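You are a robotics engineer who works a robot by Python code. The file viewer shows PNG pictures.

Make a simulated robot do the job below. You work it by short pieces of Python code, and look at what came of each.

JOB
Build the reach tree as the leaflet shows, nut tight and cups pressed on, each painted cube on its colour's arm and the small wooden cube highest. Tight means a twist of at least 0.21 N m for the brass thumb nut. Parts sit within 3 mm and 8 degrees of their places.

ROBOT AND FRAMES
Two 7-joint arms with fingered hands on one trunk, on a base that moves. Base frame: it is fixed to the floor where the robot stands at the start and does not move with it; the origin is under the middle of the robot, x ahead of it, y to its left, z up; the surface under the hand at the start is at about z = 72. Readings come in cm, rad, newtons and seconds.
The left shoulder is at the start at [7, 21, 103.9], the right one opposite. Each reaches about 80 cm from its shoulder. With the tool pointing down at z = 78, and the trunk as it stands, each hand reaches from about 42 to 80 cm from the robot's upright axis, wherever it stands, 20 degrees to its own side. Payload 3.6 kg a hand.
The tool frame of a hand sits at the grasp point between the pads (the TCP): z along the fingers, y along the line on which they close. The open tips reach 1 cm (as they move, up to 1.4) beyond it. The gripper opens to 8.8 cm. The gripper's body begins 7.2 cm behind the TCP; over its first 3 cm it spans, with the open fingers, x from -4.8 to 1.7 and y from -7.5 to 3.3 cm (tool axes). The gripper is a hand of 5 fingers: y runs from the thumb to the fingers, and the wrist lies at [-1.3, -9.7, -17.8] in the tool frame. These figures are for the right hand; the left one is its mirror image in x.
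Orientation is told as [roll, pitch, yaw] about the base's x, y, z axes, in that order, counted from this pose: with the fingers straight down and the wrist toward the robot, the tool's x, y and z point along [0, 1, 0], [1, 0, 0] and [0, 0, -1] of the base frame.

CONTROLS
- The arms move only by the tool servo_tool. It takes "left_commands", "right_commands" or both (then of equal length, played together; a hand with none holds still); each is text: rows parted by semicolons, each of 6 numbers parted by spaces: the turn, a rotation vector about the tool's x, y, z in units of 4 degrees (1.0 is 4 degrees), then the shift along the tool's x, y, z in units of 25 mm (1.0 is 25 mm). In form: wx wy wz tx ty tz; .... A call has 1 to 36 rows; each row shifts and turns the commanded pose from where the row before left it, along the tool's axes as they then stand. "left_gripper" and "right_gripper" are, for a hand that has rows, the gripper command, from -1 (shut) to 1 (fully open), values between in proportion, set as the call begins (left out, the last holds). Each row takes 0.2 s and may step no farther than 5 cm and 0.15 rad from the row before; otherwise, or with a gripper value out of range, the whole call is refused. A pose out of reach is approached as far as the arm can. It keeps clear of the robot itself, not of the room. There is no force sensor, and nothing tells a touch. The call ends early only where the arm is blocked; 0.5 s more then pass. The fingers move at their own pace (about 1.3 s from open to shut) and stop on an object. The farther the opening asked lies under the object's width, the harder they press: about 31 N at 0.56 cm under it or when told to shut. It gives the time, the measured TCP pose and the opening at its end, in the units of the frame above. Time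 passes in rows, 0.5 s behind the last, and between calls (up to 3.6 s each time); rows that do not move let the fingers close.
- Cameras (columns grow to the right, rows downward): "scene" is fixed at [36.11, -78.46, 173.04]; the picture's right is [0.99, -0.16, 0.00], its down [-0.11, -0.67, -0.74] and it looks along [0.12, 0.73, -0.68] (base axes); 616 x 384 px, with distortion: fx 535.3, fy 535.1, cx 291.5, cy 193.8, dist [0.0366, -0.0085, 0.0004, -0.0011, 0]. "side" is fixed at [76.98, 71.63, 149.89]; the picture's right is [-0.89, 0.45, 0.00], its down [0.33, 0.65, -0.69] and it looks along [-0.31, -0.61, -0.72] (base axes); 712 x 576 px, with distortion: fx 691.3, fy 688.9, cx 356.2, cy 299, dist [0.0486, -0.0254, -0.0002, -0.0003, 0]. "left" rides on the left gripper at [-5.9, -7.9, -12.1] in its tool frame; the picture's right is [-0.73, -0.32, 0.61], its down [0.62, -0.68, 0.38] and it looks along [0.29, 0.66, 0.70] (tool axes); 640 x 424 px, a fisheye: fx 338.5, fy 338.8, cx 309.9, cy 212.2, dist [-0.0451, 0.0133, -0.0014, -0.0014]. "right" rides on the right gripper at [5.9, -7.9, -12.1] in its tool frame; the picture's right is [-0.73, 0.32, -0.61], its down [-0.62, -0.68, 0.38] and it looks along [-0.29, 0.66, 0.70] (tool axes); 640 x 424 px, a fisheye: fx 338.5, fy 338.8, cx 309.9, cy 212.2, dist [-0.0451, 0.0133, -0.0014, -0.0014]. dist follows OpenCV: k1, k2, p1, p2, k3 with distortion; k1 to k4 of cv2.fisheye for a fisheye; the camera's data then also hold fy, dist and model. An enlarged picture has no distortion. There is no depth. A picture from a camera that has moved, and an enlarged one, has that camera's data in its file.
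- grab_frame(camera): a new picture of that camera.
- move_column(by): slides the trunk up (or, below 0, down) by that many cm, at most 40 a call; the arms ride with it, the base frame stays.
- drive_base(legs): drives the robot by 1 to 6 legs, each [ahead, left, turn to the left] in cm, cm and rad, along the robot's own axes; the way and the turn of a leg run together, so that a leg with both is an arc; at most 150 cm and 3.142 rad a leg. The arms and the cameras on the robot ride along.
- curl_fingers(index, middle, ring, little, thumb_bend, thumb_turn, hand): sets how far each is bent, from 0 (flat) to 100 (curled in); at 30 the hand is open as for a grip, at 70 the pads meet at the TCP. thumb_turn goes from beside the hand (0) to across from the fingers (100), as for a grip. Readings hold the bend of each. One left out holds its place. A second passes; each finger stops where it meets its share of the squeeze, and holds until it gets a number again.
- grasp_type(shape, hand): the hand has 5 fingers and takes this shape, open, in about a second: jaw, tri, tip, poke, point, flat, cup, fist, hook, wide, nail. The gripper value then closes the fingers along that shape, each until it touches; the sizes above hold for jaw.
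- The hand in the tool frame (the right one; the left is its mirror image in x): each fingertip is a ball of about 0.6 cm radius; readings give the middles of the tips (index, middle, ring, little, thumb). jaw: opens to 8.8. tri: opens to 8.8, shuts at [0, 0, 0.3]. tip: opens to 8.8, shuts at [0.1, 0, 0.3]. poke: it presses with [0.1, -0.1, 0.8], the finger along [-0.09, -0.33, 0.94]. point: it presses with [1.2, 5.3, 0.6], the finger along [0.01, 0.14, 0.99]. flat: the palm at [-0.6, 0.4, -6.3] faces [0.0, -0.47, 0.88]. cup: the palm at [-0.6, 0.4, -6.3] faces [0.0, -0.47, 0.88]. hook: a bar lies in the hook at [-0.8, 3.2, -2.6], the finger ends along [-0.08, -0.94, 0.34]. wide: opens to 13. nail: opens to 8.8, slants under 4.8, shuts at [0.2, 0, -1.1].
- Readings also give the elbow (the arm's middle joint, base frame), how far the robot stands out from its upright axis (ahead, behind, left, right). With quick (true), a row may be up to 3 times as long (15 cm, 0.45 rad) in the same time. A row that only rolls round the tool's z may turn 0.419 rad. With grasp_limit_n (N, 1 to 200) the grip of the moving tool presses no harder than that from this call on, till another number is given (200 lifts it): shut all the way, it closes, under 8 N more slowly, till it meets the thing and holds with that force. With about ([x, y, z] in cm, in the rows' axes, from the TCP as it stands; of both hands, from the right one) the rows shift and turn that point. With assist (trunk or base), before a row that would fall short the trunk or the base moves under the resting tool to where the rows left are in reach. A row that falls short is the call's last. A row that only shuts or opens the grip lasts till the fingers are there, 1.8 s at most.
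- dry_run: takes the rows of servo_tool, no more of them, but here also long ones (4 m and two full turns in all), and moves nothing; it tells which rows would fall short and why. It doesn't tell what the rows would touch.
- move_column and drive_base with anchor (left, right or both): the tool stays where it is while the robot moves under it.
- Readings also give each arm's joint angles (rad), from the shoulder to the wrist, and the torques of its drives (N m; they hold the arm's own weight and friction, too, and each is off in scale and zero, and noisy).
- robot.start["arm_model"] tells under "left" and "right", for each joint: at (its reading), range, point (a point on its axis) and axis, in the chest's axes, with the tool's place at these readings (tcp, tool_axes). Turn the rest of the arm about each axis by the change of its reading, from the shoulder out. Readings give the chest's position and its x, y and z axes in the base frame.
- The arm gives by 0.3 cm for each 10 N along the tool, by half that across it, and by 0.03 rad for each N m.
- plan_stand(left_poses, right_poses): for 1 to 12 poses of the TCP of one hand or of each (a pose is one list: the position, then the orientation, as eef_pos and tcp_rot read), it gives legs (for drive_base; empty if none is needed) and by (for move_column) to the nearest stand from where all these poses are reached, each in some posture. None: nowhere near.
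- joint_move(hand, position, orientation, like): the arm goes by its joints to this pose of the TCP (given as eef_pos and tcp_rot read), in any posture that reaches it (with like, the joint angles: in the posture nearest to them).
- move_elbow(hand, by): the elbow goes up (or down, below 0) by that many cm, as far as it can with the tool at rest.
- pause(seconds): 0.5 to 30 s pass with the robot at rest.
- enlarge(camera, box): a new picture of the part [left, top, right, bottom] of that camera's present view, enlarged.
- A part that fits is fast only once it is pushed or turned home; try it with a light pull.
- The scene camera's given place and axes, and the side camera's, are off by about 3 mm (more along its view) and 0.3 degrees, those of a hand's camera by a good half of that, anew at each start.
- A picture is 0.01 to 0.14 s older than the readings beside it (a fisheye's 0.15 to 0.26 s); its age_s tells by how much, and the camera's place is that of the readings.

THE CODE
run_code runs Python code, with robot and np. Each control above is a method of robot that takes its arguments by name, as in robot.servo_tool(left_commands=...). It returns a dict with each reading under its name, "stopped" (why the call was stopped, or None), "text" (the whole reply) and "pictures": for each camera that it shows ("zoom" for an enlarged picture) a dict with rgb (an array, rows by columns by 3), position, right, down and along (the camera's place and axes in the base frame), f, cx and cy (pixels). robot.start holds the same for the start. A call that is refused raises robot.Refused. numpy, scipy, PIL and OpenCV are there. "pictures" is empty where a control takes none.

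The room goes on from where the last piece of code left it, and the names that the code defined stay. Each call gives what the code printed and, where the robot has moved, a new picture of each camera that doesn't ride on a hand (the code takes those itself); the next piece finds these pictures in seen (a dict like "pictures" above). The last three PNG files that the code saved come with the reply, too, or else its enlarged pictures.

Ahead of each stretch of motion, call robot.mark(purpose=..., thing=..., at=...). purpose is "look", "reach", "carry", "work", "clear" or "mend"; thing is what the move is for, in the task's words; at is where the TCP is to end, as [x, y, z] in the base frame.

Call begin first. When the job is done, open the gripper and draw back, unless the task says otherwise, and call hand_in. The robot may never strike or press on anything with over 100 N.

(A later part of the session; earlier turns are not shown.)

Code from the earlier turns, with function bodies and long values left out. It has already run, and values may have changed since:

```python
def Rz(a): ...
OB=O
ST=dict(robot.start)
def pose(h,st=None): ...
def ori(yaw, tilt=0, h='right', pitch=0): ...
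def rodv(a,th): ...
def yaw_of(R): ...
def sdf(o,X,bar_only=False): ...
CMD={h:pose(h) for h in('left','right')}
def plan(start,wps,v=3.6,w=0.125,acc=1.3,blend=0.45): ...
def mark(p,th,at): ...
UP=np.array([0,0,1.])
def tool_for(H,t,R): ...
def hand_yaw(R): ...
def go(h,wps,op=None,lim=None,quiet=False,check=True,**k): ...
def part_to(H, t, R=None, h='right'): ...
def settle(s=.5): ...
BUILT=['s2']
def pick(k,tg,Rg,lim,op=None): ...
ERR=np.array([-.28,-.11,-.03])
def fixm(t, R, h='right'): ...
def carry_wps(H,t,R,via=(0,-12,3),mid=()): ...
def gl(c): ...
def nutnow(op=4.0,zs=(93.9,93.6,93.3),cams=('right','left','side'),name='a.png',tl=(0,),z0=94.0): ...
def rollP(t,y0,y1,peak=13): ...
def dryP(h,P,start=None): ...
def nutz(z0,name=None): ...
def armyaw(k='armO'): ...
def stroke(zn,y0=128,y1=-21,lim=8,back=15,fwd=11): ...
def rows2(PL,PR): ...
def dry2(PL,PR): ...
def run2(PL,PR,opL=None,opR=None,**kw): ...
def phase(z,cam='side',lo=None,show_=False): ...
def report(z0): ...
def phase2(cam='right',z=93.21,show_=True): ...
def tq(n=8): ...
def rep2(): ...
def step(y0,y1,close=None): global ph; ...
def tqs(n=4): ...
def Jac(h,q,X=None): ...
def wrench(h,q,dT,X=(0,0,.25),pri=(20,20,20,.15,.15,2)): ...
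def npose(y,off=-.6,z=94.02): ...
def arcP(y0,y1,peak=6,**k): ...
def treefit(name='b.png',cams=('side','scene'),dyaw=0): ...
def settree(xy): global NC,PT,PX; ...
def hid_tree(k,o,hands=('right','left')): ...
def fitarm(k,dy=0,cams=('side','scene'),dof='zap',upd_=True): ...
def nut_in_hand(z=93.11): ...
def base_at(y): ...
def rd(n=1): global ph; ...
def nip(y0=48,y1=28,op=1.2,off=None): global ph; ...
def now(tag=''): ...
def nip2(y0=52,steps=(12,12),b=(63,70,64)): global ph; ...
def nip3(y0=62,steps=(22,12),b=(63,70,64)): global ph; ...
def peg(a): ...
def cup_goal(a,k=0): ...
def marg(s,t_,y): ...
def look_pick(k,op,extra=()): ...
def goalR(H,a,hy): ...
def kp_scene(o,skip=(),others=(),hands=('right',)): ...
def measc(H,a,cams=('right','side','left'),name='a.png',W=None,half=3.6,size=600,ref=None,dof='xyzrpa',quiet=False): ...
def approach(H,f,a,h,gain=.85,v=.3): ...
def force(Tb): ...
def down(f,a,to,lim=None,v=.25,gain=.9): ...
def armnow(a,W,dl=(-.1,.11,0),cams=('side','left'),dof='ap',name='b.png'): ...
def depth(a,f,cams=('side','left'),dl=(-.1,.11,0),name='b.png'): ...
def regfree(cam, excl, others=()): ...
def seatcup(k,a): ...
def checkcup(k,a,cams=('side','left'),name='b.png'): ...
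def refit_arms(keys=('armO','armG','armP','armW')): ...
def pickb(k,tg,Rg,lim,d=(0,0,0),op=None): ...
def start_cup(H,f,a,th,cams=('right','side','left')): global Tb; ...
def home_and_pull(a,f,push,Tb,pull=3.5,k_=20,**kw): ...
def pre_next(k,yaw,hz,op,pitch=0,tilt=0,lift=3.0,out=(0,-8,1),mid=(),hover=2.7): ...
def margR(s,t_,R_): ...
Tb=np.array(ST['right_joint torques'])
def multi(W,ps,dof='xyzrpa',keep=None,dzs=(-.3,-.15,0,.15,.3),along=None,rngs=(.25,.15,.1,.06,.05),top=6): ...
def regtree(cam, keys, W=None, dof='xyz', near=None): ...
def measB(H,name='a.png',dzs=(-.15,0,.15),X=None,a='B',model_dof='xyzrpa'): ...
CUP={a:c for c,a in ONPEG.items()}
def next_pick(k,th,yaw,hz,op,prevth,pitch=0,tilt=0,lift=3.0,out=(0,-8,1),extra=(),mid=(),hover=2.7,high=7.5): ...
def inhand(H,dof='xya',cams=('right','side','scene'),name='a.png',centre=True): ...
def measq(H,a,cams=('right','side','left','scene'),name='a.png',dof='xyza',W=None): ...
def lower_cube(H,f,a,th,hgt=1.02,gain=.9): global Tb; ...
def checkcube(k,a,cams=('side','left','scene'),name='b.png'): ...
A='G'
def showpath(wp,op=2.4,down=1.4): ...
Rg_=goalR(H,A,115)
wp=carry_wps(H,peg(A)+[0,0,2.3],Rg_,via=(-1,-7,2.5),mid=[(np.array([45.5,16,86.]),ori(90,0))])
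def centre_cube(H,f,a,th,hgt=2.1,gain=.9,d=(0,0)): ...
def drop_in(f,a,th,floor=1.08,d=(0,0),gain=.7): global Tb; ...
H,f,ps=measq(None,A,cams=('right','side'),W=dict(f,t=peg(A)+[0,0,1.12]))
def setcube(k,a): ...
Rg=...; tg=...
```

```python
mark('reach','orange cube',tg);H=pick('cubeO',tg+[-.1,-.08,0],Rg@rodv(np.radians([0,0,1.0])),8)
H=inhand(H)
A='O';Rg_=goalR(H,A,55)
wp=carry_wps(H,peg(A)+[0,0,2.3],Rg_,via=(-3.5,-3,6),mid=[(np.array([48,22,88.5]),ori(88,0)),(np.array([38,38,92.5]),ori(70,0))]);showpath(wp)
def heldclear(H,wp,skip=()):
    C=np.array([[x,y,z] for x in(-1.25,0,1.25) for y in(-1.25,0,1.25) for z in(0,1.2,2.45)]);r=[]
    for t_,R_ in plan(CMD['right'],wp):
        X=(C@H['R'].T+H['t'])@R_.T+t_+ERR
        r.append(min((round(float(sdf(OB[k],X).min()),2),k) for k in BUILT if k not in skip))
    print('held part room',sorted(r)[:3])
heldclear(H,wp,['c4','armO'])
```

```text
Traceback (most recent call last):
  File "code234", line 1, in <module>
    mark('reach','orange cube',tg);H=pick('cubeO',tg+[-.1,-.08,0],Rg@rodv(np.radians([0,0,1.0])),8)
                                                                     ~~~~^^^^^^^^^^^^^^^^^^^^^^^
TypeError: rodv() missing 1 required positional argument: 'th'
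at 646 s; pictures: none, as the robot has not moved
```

```python
mark('reach','orange cube',tg);H=pick('cubeO',tg+[-.1,-.08,0],Rz(-1.0)@Rg,8)
H=inhand(H)
A='O';Rg_=goalR(H,A,55)
wp=carry_wps(H,peg(A)+[0,0,2.3],Rg_,via=(-3.5,-3,6),mid=[(np.array([48,22,88.5]),ori(88,0)),(np.array([38,38,92.5]),ori(70,0))]);showpath(wp)
def heldclear(H,wp,skip=()):
    C=np.array([[x,y,z] for x in(-1.25,0,1.25) for y in(-1.25,0,1.25) for z in(0,1.2,2.45)]);r=[]
    for t_,R_ in plan(CMD['right'],wp):
        X=(C@H['R'].T+H['t'])@R_.T+t_+ERR
        r.append(min((round(float(sdf(OB[k],X).min()),2),k) for k in BUILT if k not in skip))
    print('held part room',sorted(r)[:3])
heldclear(H,wp,['c4','armO'])
```

```text
at grasp [0.19 0.11 0.11]
right t=648.2 [59.71  5.43 74.52] err [0.17 0.02 0.46] [0.16 0.09 0.19] open 2.06 q [0.84, 1.431, -1.789, 1.192, 2.882, -0.81, -2.149] chest z 119.81
  tips [[0.84, 1.6, 0.27], [-0.78, 1.69, 0.29], [-2.12, -0.58, -4.95], [-2.95, -0.66, -5.4], [0.04, -1.63, 0.2]] [60.0, 60.0, 97.0, 98.0, 61.0, 100.0]
in hand [0.05 0.03 0.  ] [ 0.   0.  -0.2] 0.0087 [96] H [0.05 0.08 2.1 ]
24 [([60.0, 5.0, 75.0], ('cubeB', 5.16)), ([60.0, 5.0, 76.0], ('cubeB', 5.69)), ([60.0, 5.0, 78.0], ('cubeB', 6.84)), ([59.0, 6.0, 81.0], ('cubeB', 9.29)), ([57.0, 9.0, 83.0], ('cubeB', 12.38)), ([55.0, 12.0, 84.0], ('rim', 12.03)), ([53.0, 14.0, 85.0], ('rim', 11.61)), ([51.0, 17.0, 86.0], ('rim', 12.08)), ([50.0, 20.0, 87.0], ('c2', 12.33)), ([48.0, 23.0, 88.0], ('c2', 9.92)), ([46.0, 25.0, 89.0], ('c2', 7.73)), ([44.0, 28.0, 90.0], ('c2', 6.33)), ([42.0, 31.0, 91.0], ('c2', 5.97)), ([41.0, 34.0, 91.0], ('cubeG', 5.42)), ([39.0, 37.0, 92.0], ('cubeG', 4.61)), ([39.0, 41.0, 92.0], ('cubeG', 4.01)), ([39.0, 44.0, 92.0], ('cubeG', 3.95)), ([39.0, 47.0, 91.0], ('cubeG', 4.98)), ([41.0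, 51.0, 90.0], ('nut', 5.8)), ([43.0, 52.0, 90.0], ('nut', 5.02)), ([43.0, 53.0, 88.0], ('nut', 4.73)), ([43.0, 53.0, 87.0], ('c4', 3.65)), ([43.0, 53.0, 85.0], ('c4', 2.39)), ([43.0, 53.0, 85.0], ('c4', 1.6))]
True
held part room [(2.7, 'cubeG'), (3.16, 'cubeG'), (3.75, 'cubeG')]
at 648 s; pictures: scene, side, a.png
```

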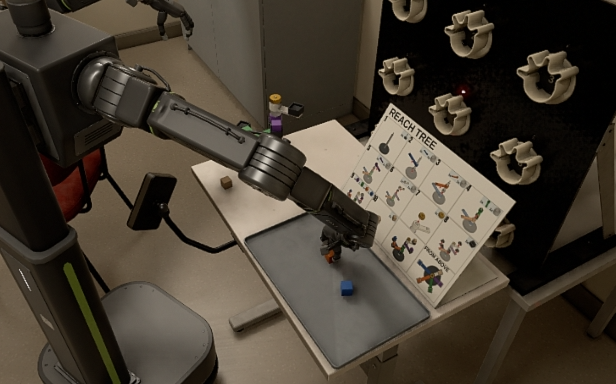

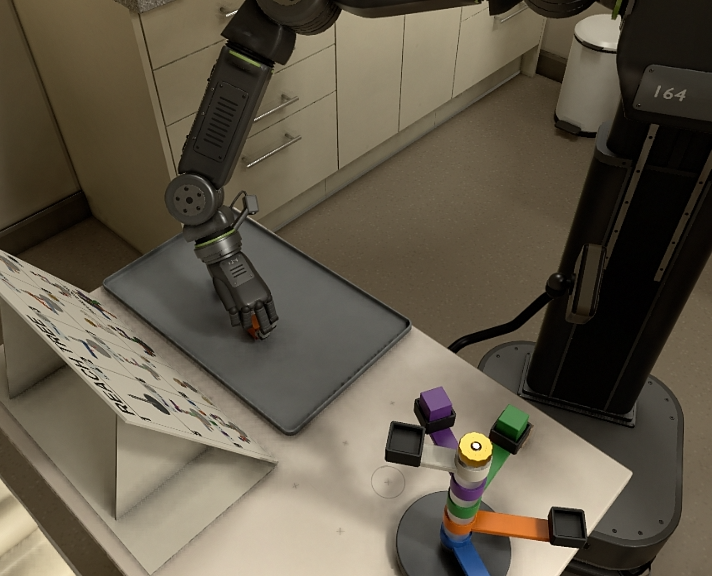

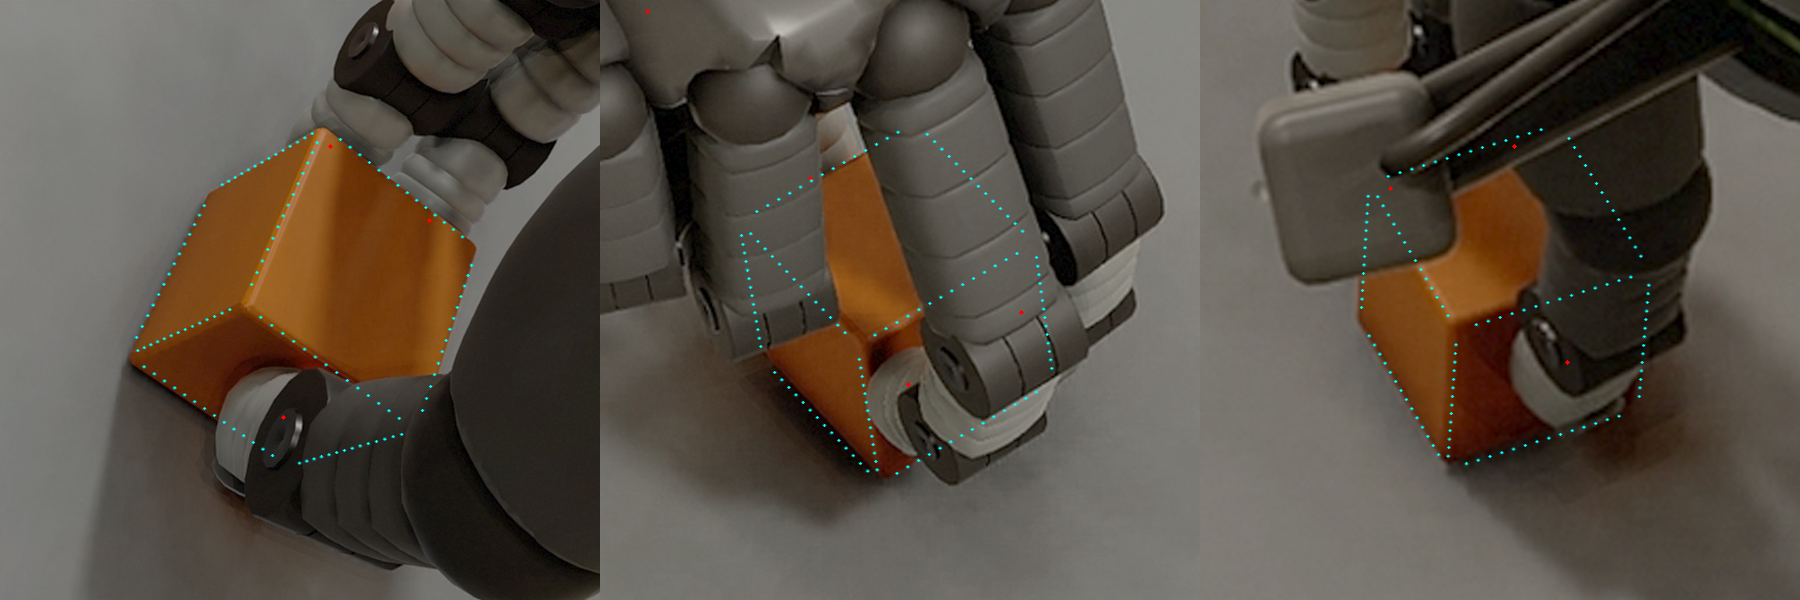

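```python
ERR=np.array([-.08,-.02,.25])
OB['c4']['R']=Rz(yaw_of(OB['armO']['R'])+1.4);Rg_=goalR(H,A,55)
wp=carry_wps(H,peg(A)+[0,0,2.4],Rg_,via=(-3.5,-3,6),mid=[(np.array([48,22,88.5]),ori(88,0)),(np.array([38,38,92.5]),ori(70,0))])
mark('carry','orange cube',peg(A)+[0,0,3.2]);go('right',wp);settle();H,f,ps=measq(H,A,cams=('right','side','left'))
```

```text
right t=654.4 [42.79 52.37 84.67] err [-0.12 -0.24  0.26] [-0.    0.35  0.13] open 1.91 q [1.159, 0.59, -1.607, 1.801, 0.55, -1.14, 1.269] chest z 119.68
right [ 0.   -0.16] 0.006 [106]; side [-0.03  0.  ] 0.008 [68]; left [-0.02 -0.15] 0.005 [124];  
off cup [-0.15 -0.11] above cup bottom 2.59 tilt [0.26 0.17] yaw err 0.1 mad 0.009 [95, 10, 109] | moved in hand [-0.14  0.1   0.12]
at 655 s; pictures: scene, side, a.png
```

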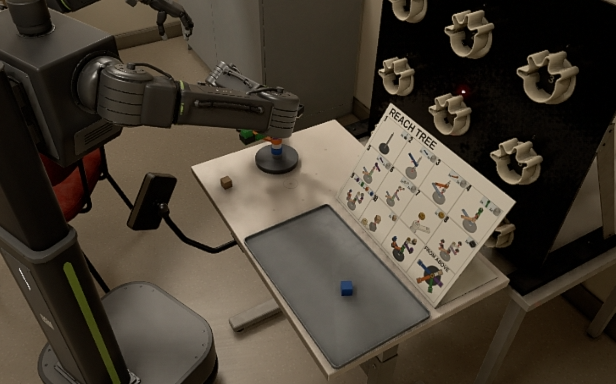

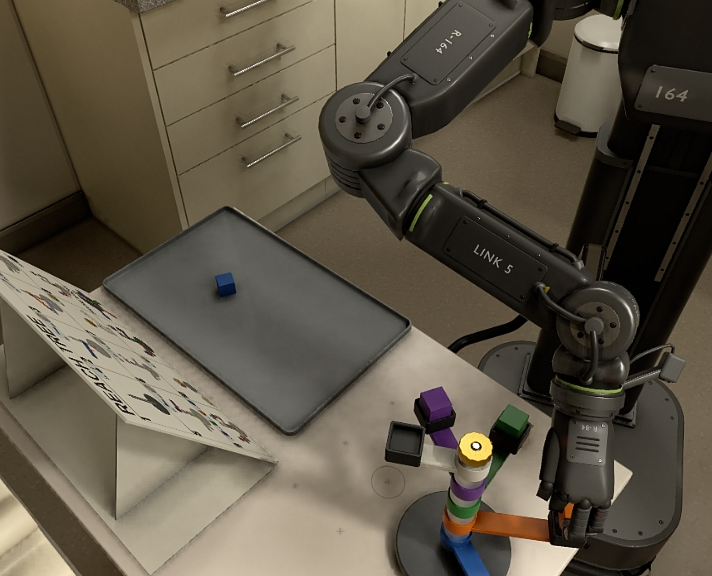

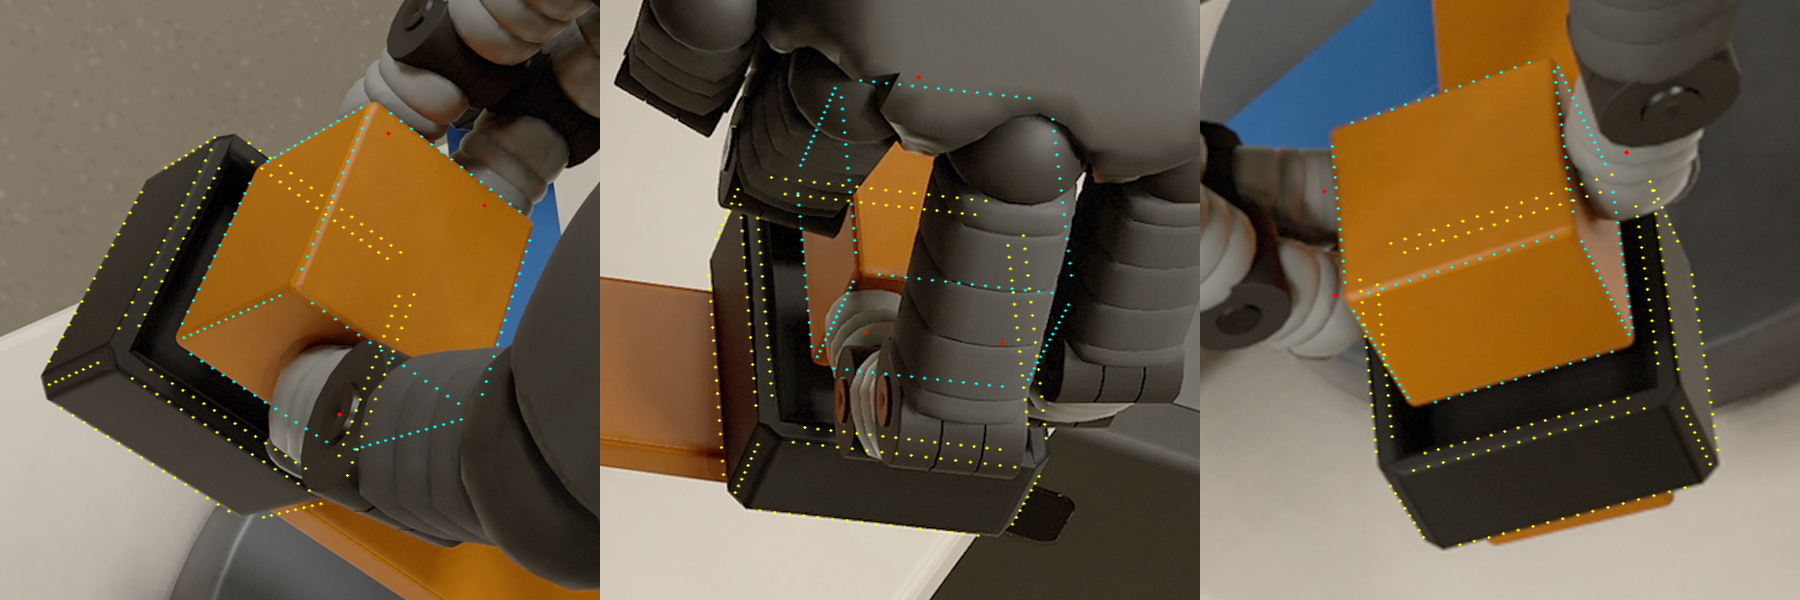

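```python
f=dict(f,t=f['t']+[.04,0,-.05]);drop_in(f,A,'orange cube',gain=.75)
H,f,ps=measq(None,A,cams=('right','side','left'),W=dict(f,t=peg(A)+[0,0,1.12]))
```

```text
force on the cup [ 0.4  0.4 -4.3] op 1.97
right [ 0.14 -0.18] 0.007 [74]; side [-0.03  0.01] 0.001 [20]; left [-0.06 -0.13] 0.005 [92];  
off cup [-0.29  0.1 ] above cup bottom 1.48 tilt [0.26 0.17] yaw err -0.2 mad 0.009 [61, 4, 78] | moved in hand [-0.29  0.1   0.36]
at 656 s; pictures: scene, side, a.png
```

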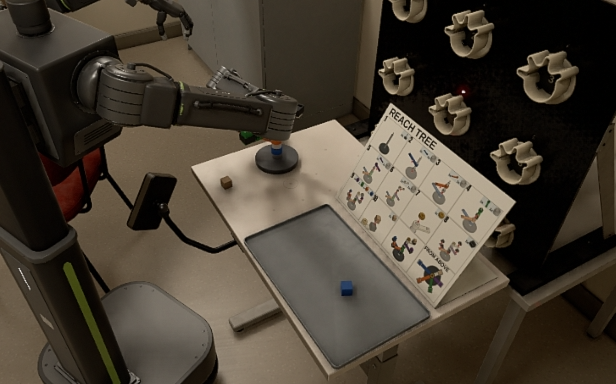

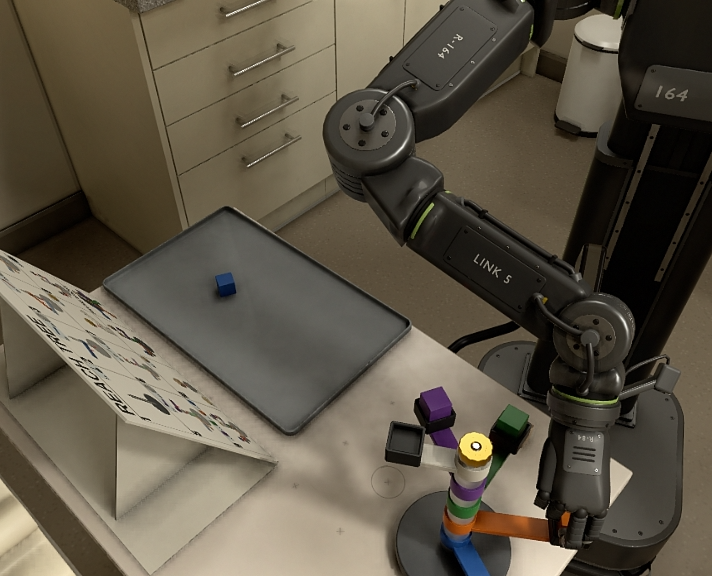

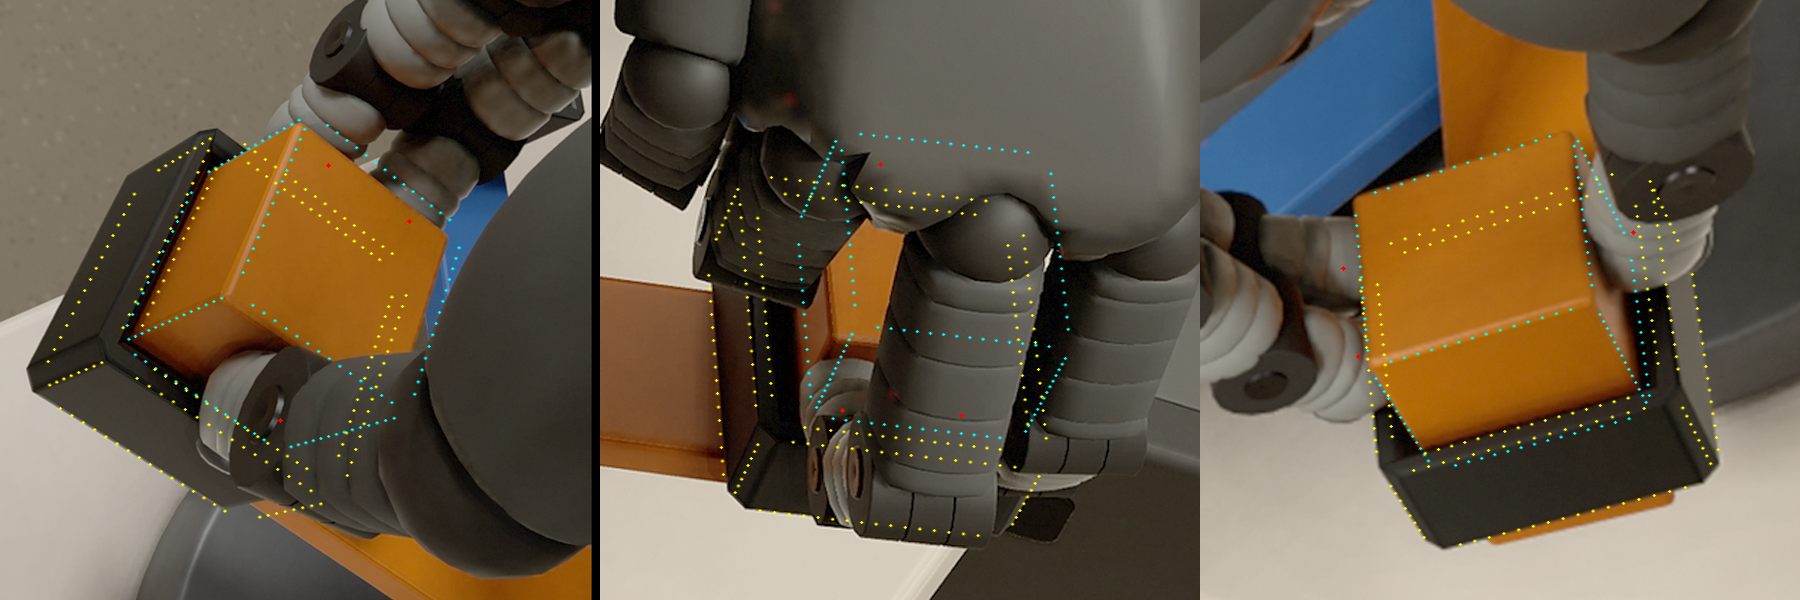

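```python
setcube('cubeO','O')
pre_next('cubeB',83.6,1.75,3.6,lift=3,out=(-3,-2,4.5),mid=[(np.array([38,38,92.5]),ori(65,0)),(np.array([48,20,88.]),ori(75,0))])
pre_next('cubeB',-6.4,1.75,3.6,lift=3,out=(-3,-2,4.5),mid=[(np.array([38.5,38,92.]),ori(55,0)),(np.array([49,20,87.]),ori(42,0))])
```

```text
25 [([43.0, 53.0, 84.0], ('cubeO', 0.5)), ([43.0, 53.0, 85.0], ('cubeO', 1.14)), ([42.0, 52.0, 87.0], ('cubeO', 2.58)), ([41.0, 51.0, 89.0], ('cubeO', 4.98)), ([40.0, 48.0, 91.0], ('cubeG', 5.1)), ([39.0, 45.0, 91.0], ('cubeG', 4.48)), ([39.0, 41.0, 92.0], ('cubeG', 3.84)), ([39.0, 38.0, 92.0], ('cubeG', 4.32)), ([40.0, 34.0, 92.0], ('cubeG', 5.31)), ([42.0, 31.0, 91.0], ('c2', 5.7)), ([43.0, 28.0, 90.0], ('c2', 6.21)), ([45.0, 25.0, 89.0], ('c2', 7.93)), ([47.0, 22.0, 89.0], ('c2', 10.31)), ([48.0, 19.0, 88.0], ('c2', 12.92)), ([50.0, 16.0, 87.0], ('rim', 13.11)), ([52.0, 13.0, 86.0], ('rim', 12.98)), ([53.0, 10.0, 85.0], ('rim', 13.71)), ([55.0, 7.0, 85.0], ('cubeB', 13.16)), ([56.0, 4.0, 84.0], ('cubeB', 10.36)), ([58.0, 1.0, 83.0], ('cubeB', 8.13)), ([60.0, -2.0, 82.0], ('cubeB', 6.87)), ([61.0, -4.0, 81.0], ('cubeB', 5.5)), ([61.0, -5.0, 79.0], ('cubeB', 3.71)), ([61.0, -5.0, 78.0], ('cubeB', 2.32)), ([61.0, -5.0, 77.0], ('cubeB', 1.59))]
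True
25 [([43.0, 53.0, 84.0], ('cubeO', 0.5)), ([43.0, 53.0, 85.0], ('cubeO', 1.13)), ([42.0, 52.0, 87.0], ('cubeO', 2.55)), ([41.0, 51.0, 89.0], ('cubeO', 4.93)), ([40.0, 48.0, 91.0], ('cubeG', 5.06)), ([39.0, 45.0, 91.0], ('cubeG', 4.1)), ([39.0, 41.0, 92.0], ('cubeG', 3.36)), ([40.0, 38.0, 91.0], ('cubeG', 3.7)), ([41.0, 34.0, 91.0], ('cubeG', 4.7)), ([42.0, 31.0, 90.0], ('c2', 4.66)), ([44.0, 28.0, 89.0], ('c2', 5.91)), ([46.0, 26.0, 89.0], ('c2', 8.09)), ([47.0, 23.0, 88.0], ('c2', 10.72)), ([49.0, 20.0, 87.0], ('rim', 13.09)), ([51.0, 16.0, 86.0], ('rim', 12.5)), ([52.0, 13.0, 86.0], ('rim', 12.86)), ([54.0, 10.0, 85.0], ('rim', 14.19)), ([55.0, 7.0, 84.0], ('cubeB', 13.56)), ([57.0, 4.0, 84.0], ('cubeB', 10.59)), ([58.0, 1.0, 83.0], ('cubeB', 8.2)), ([60.0, -2.0, 82.0], ('cubeB', 6.67)), ([61.0, -4.0, 81.0], ('cubeB', 5.39)), ([61.0, -5.0, 79.0], ('cubeB', 3.71)), ([61.0, -5.0, 78.0], ('cubeB', 2.33)), ([61.0, -5.0, 77.0], ('cubeB', 1.6))]
True
at 656 s; pictures: scene, side
```

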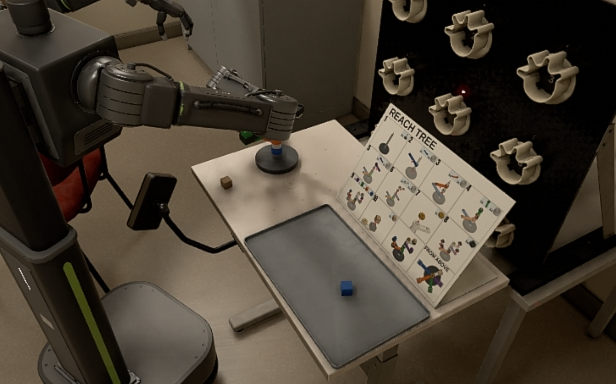

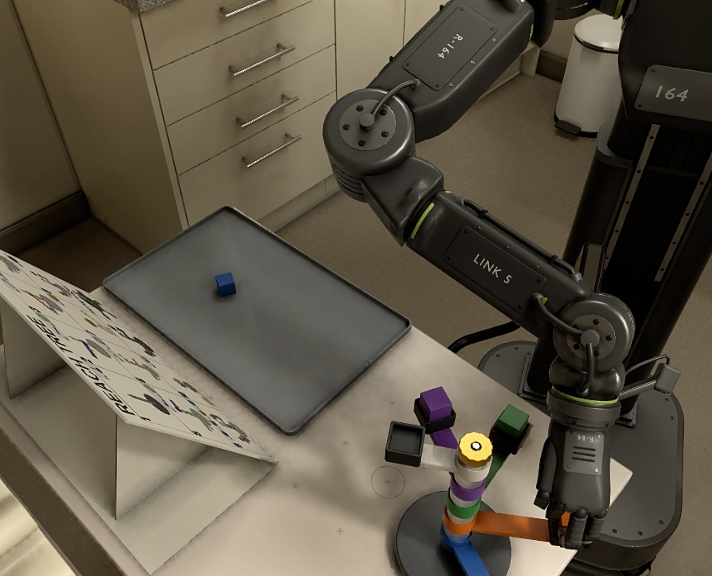

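```python
tg,Rg=next_pick('cubeB','blue cube',83.6,1.75,3.6,'orange cube',lift=3,out=(-3,-2,4.5),mid=[(np.array([38,38,92.5]),ori(65,0)),(np.array([48,20,88.]),ori(75,0))])
fO=checkcube('cubeO','O',cams=('side','left'))
```

```text
least room [('cubeO', 0.44), ('cubeO', 1.0), ('cubeB', 1.4)]
opened 3.56 [[0.69, 2.41, 0.32], [-0.72, 2.46, 0.27], [-2.07, -0.57, -4.72], [-3.12, -0.61, -5.35], [0.0, -2.5, 0.35]]
right t=664.8 [61.12 -4.76 77.3 ] err [ 0.16 -0.1   0.46] [-0.17  0.02  0.52] open 3.56 q [2.644, 2.206, -2.559, 1.094, 1.744, -1.295, -1.63] chest z 119.92
[ 0.22 -0.08  2.9 ] elbow [33.28, -12.42, 103.7]
right [-0.17 -0.11  0.  ] -1.4 0.01 [108]
side [-0.01  0.    0.  ] -0.5 0.01 [66, 100]
side [-0.03  0.  ] 0.011 [124]; left [-0.03  0.06] 0.007 [125];  
off cup [-0.03  0.05] above cup bottom 1.2 tilt [-0.1  -0.27] yaw err 0.0 mad 0.007 [89, 86] | moved in hand [-0.03  0.05  0.1 ]
at 665 s; pictures: scene, side, a.png, b.png
```

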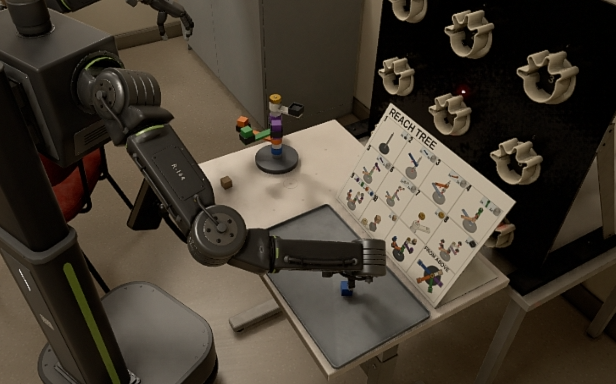

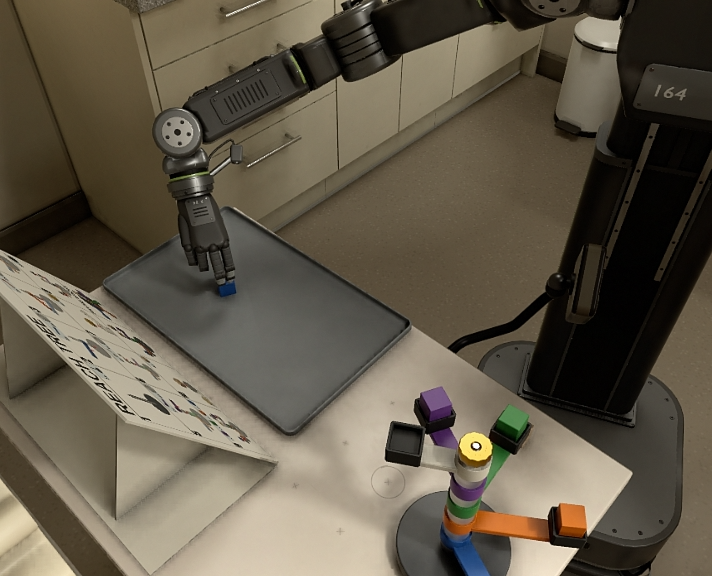

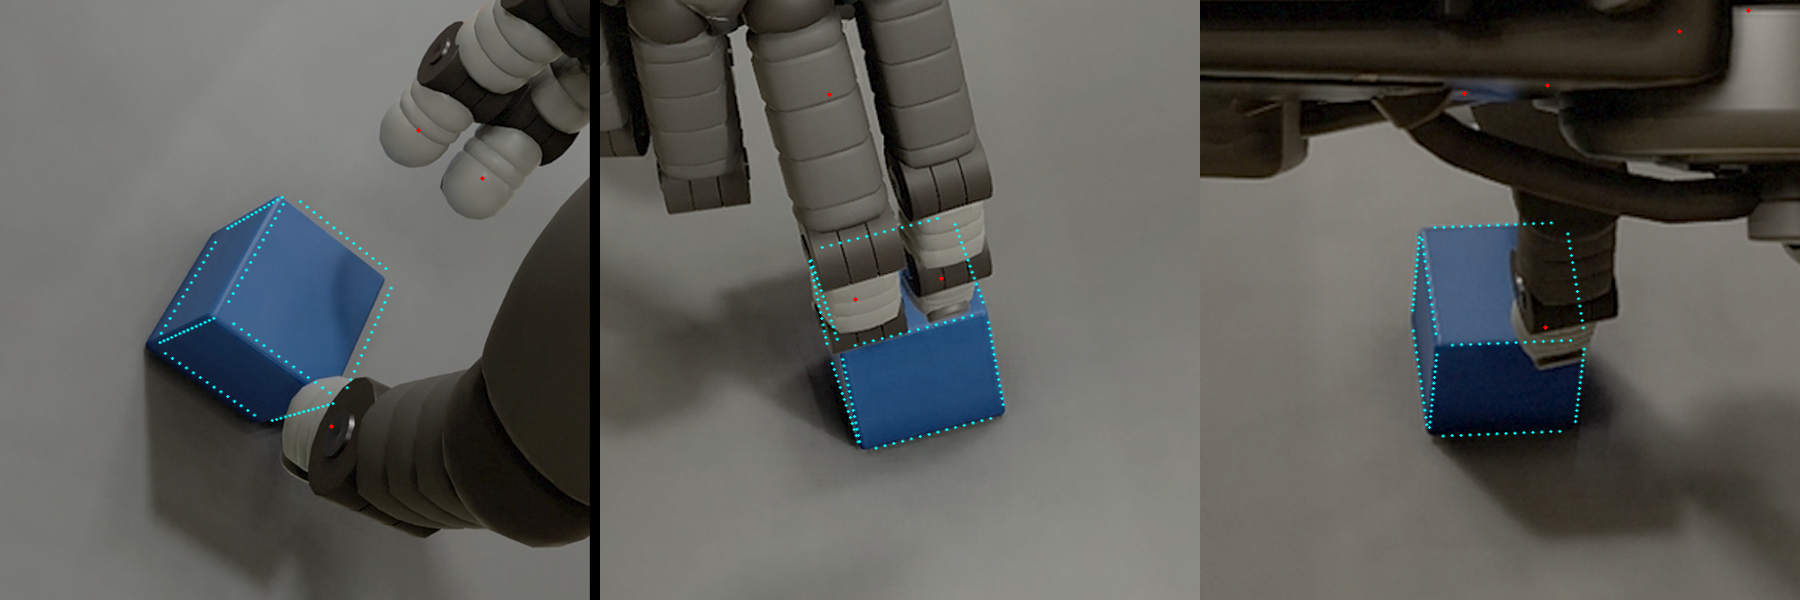

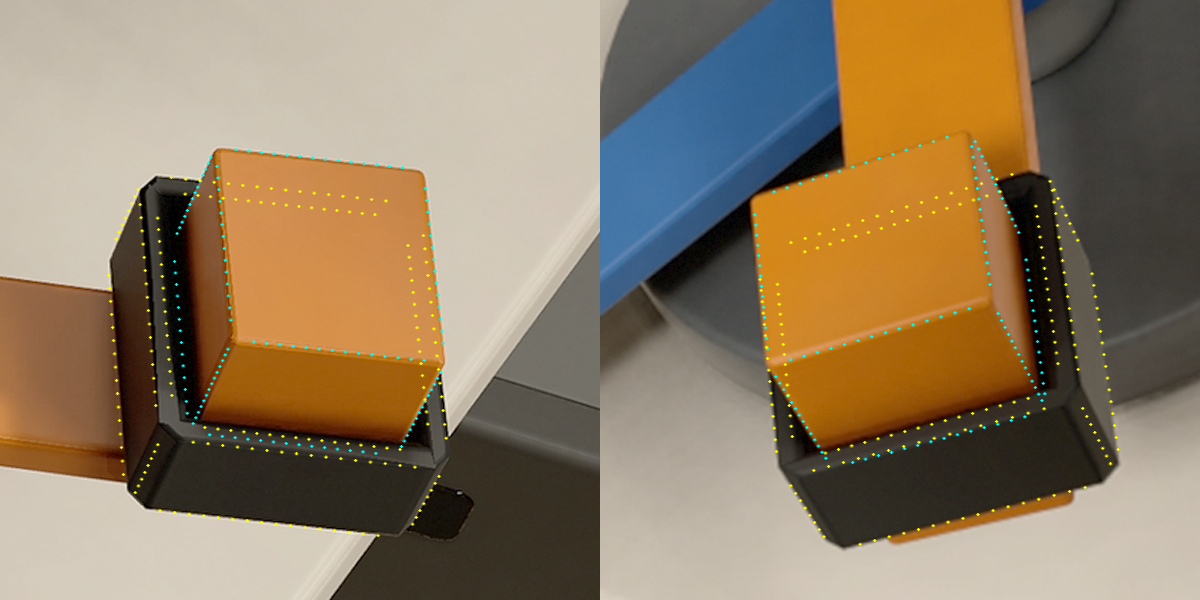

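```python
OB['cubeO']['t']=peg('O')+[0,0,1.18]
mark('reach','blue cube',tg);H=pick('cubeB',tg+[-.12,-.08,0],Rz(-.8)@Rg,8)
H=inhand(H)
A='B';Rg_=goalR(H,A,-4)
tp,Rp=fixm(*tool_for(H,peg(A)+[0,0,2.5],Rg_));t1,R1=CMD['right']
wp=[(t1+3*UP,R1,1.5),(t1+7*UP,R1),(np.array([48,21,88.5]),ori(72,0)),(np.array([38.5,39,93.]),ori(55,0)),(np.array([44.,56,92.]),ori(15,0)),(tp+[-1,0,6],Rp),(tp+[0,0,2.5],Rp),(tp,Rp,1.3)]
showpath(wp);heldclear(H,wp,['c1','armB'])
```

```text
at grasp [-0.02  0.18 -0.11]
right t=667.8 [60.74 -4.58 74.28] err [0.12 0.08 0.34] [ 0.06 -0.01  0.23] open 2.16 q [2.756, 2.278, -2.566, 1.014, 1.642, -1.312, -1.674] chest z 119.69
  tips [[0.69, 1.51, 0.3], [-0.68, 1.64, 0.2], [-2.17, -0.64, -4.78], [-2.93, -0.73, -5.44], [-0.01, -1.7, 0.2]] [61.0, 61.0, 97.0, 98.0, 60.0, 100.0]
in hand [-0.22 -0.1   0.  ] [-0.  -0.  -2.3] 0.0083 [93] H [ 0.05 -0.14  1.86]
29 [([61.0, -5.0, 75.0], ('rim', 9.43)), ([61.0, -5.0, 76.0], ('rim', 10.33)), ([61.0, -5.0, 79.0], ('rim', 11.4)), ([60.0, -3.0, 81.0], ('rim', 13.05)), ([59.0, -0.0, 82.0], ('rim', 13.81)), ([57.0, 3.0, 83.0], ('rim', 14.5)), ([55.0, 6.0, 84.0], ('rim', 14.9)), ([54.0, 9.0, 85.0], ('rim', 14.39)), ([52.0, 12.0, 86.0], ('rim', 13.33)), ([51.0, 15.0, 87.0], ('rim', 13.1)), ([49.0, 18.0, 88.0], ('rim', 13.7)), ([48.0, 21.0, 88.0], ('c2', 11.43)), ([46.0, 24.0, 89.0], ('c2', 8.9)), ([45.0, 27.0, 90.0], ('cubeP', 6.7)), ([43.0, 30.0, 91.0], ('c2', 5.45)), ([42.0, 34.0, 92.0], ('c2', 5.5)), ([40.0, 37.0, 92.0], ('cubeG', 4.64)), ([40.0, 40.0, 93.0], ('cubeG', 4.35)), ([40.0, 44.0, 93.0], ('cubeG', 4.6)), ([41.0, 47.0, 93.0], ('nut', 5.38)), ([42.0, 50.0, 92.0], ('nut', 4.77)), ([43.0, 53.0, 92.0], ('nut', 5.01)), ([45.0, 55.0, 91.0], ('nut', 5.32)), ([47.0, 57.0, 90.0], ('nut', 5.31)), ([50.0, 58.0, 88.0], ('nut',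 5.5)), ([52.0, 59.0, 85.0], ('armW', 5.97)), ([53.0, 59.0, 83.0], ('c1', 3.87)), ([53.0, 59.0, 81.0], ('c1', 2.39)), ([53.0, 59.0, 80.0], ('c1', 1.58))]
True
held part room [(3.5, 'cubeG'), (3.52, 'cubeG'), (4.23, 'cubeG')]
at 668 s; pictures: scene, side, a.png
```

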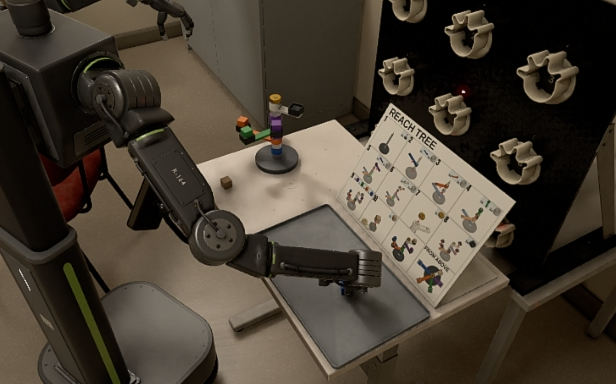

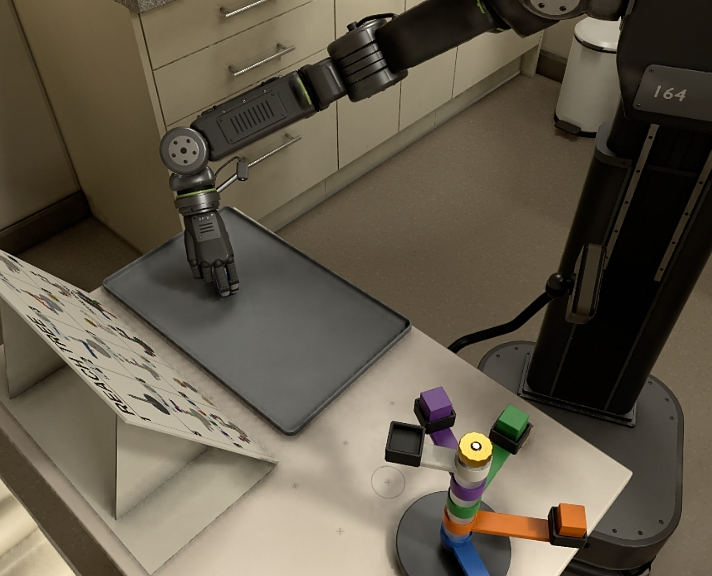

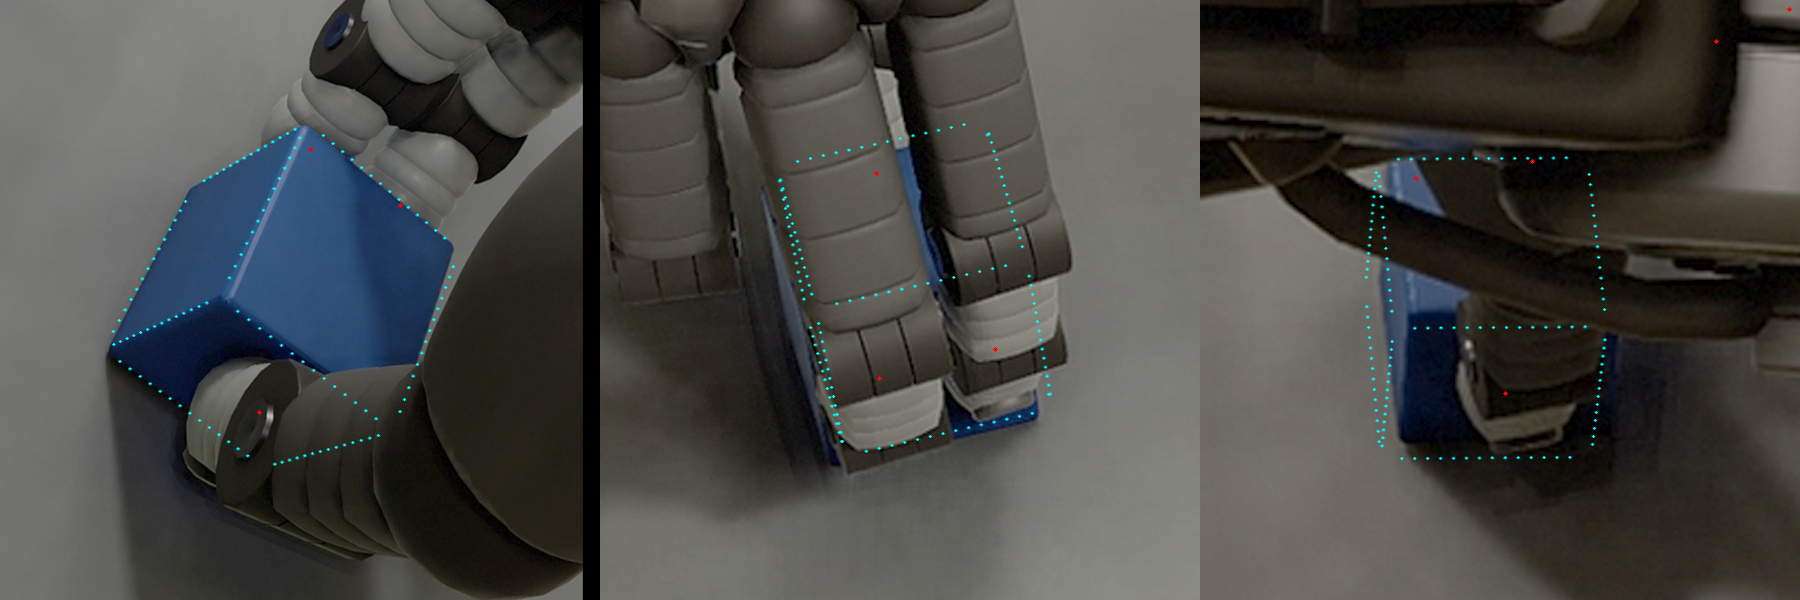

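```python
H=dict(H,t=np.array([.03,-.09,1.95]));Rg_=goalR(H,A,-4)
tp,Rp=fixm(*tool_for(H,peg(A)+[0,0,2.5],Rg_));t1,R1=CMD['right']
wp=[(t1+3*UP,R1,1.5),(t1+7*UP,R1),(np.array([48,21,88.5]),ori(72,0)),(np.array([38.5,39,93.]),ori(55,0)),(np.array([44.,56,92.]),ori(15,0)),(tp+[-1,0,6],Rp),(tp+[0,0,2.5],Rp),(tp,Rp,1.3)]
mark('carry','blue cube',peg(A)+[0,0,3.1]);go('right',wp);settle();print(ST['right_elbow']);H,f,ps=measq(H,A,cams=('right','left'))
```

```text
right t=674.9 [52.8  58.81 80.94] err [-0.1  -0.02  0.36] [0.06 0.1  0.16] open 1.94 q [1.396, 0.023, -2.122, 0.855, 1.107, -1.189, 1.958] chest z 119.79
[40.39, 32.42, 113.19]
right [ 0.05 -0.08] 0.003 [114]; left [0.05 0.03] 0.015 [141];  
off cup [-0.1  -0.07] above cup bottom 2.61 tilt [0.11 0.  ] yaw err 3.0 mad 0.01 [89, 88] | moved in hand [-0.07 -0.06 -0.  ]
at 675 s; pictures: scene, side, a.png
```

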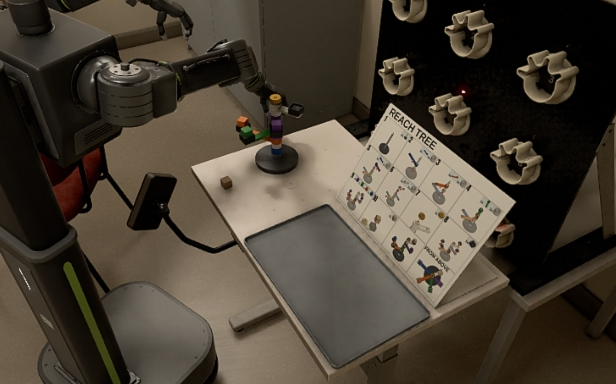

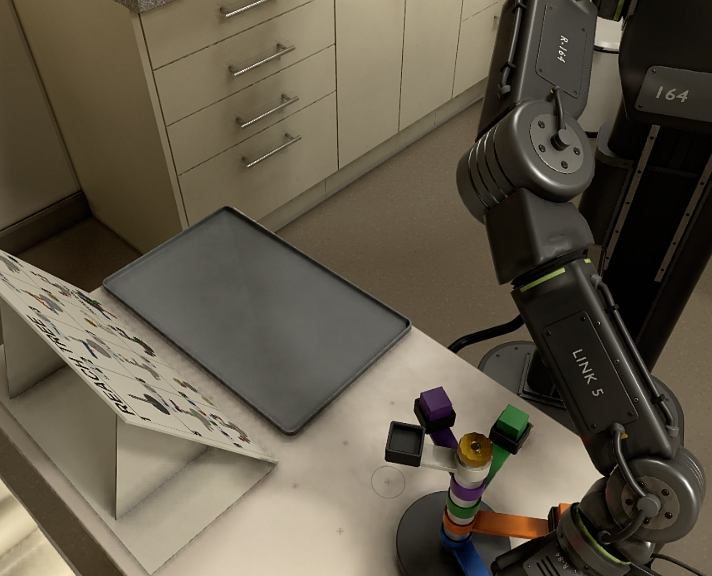

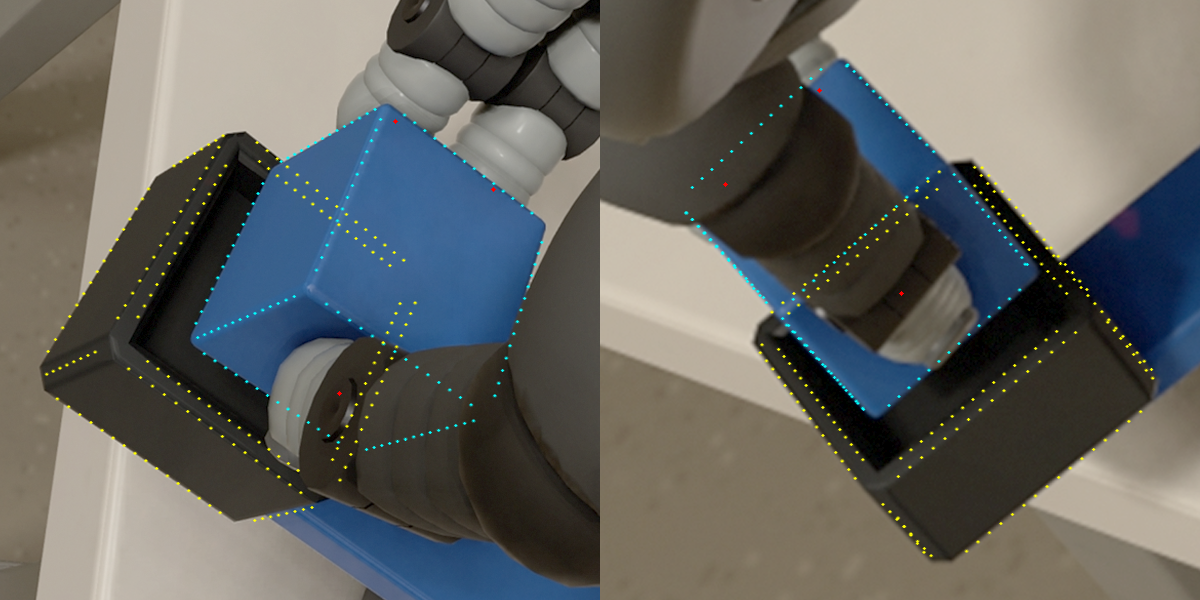

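```python
lower_cube(H,f,A,'blue cube',hgt=1.1,gain=.8)
H,f,ps=measq(None,A,cams=('right','left'),W=dict(f,t=peg(A)+[0,0,1.15],R=goalR(H,A,-4)))
```

```text
force on the cup [ 1.   1.2 -2.2] op 2.05
right [-0.07  0.08] 0.009 [86]; left [0.06 0.03] 0.007 [124];  
off cup [0.03 0.  ] above cup bottom 1.18 tilt [0. 0.] yaw err -1.7 mad 0.006 [64, 27] | moved in hand [0.03 0.   0.03]
at 677 s; pictures: scene, side, a.png
```

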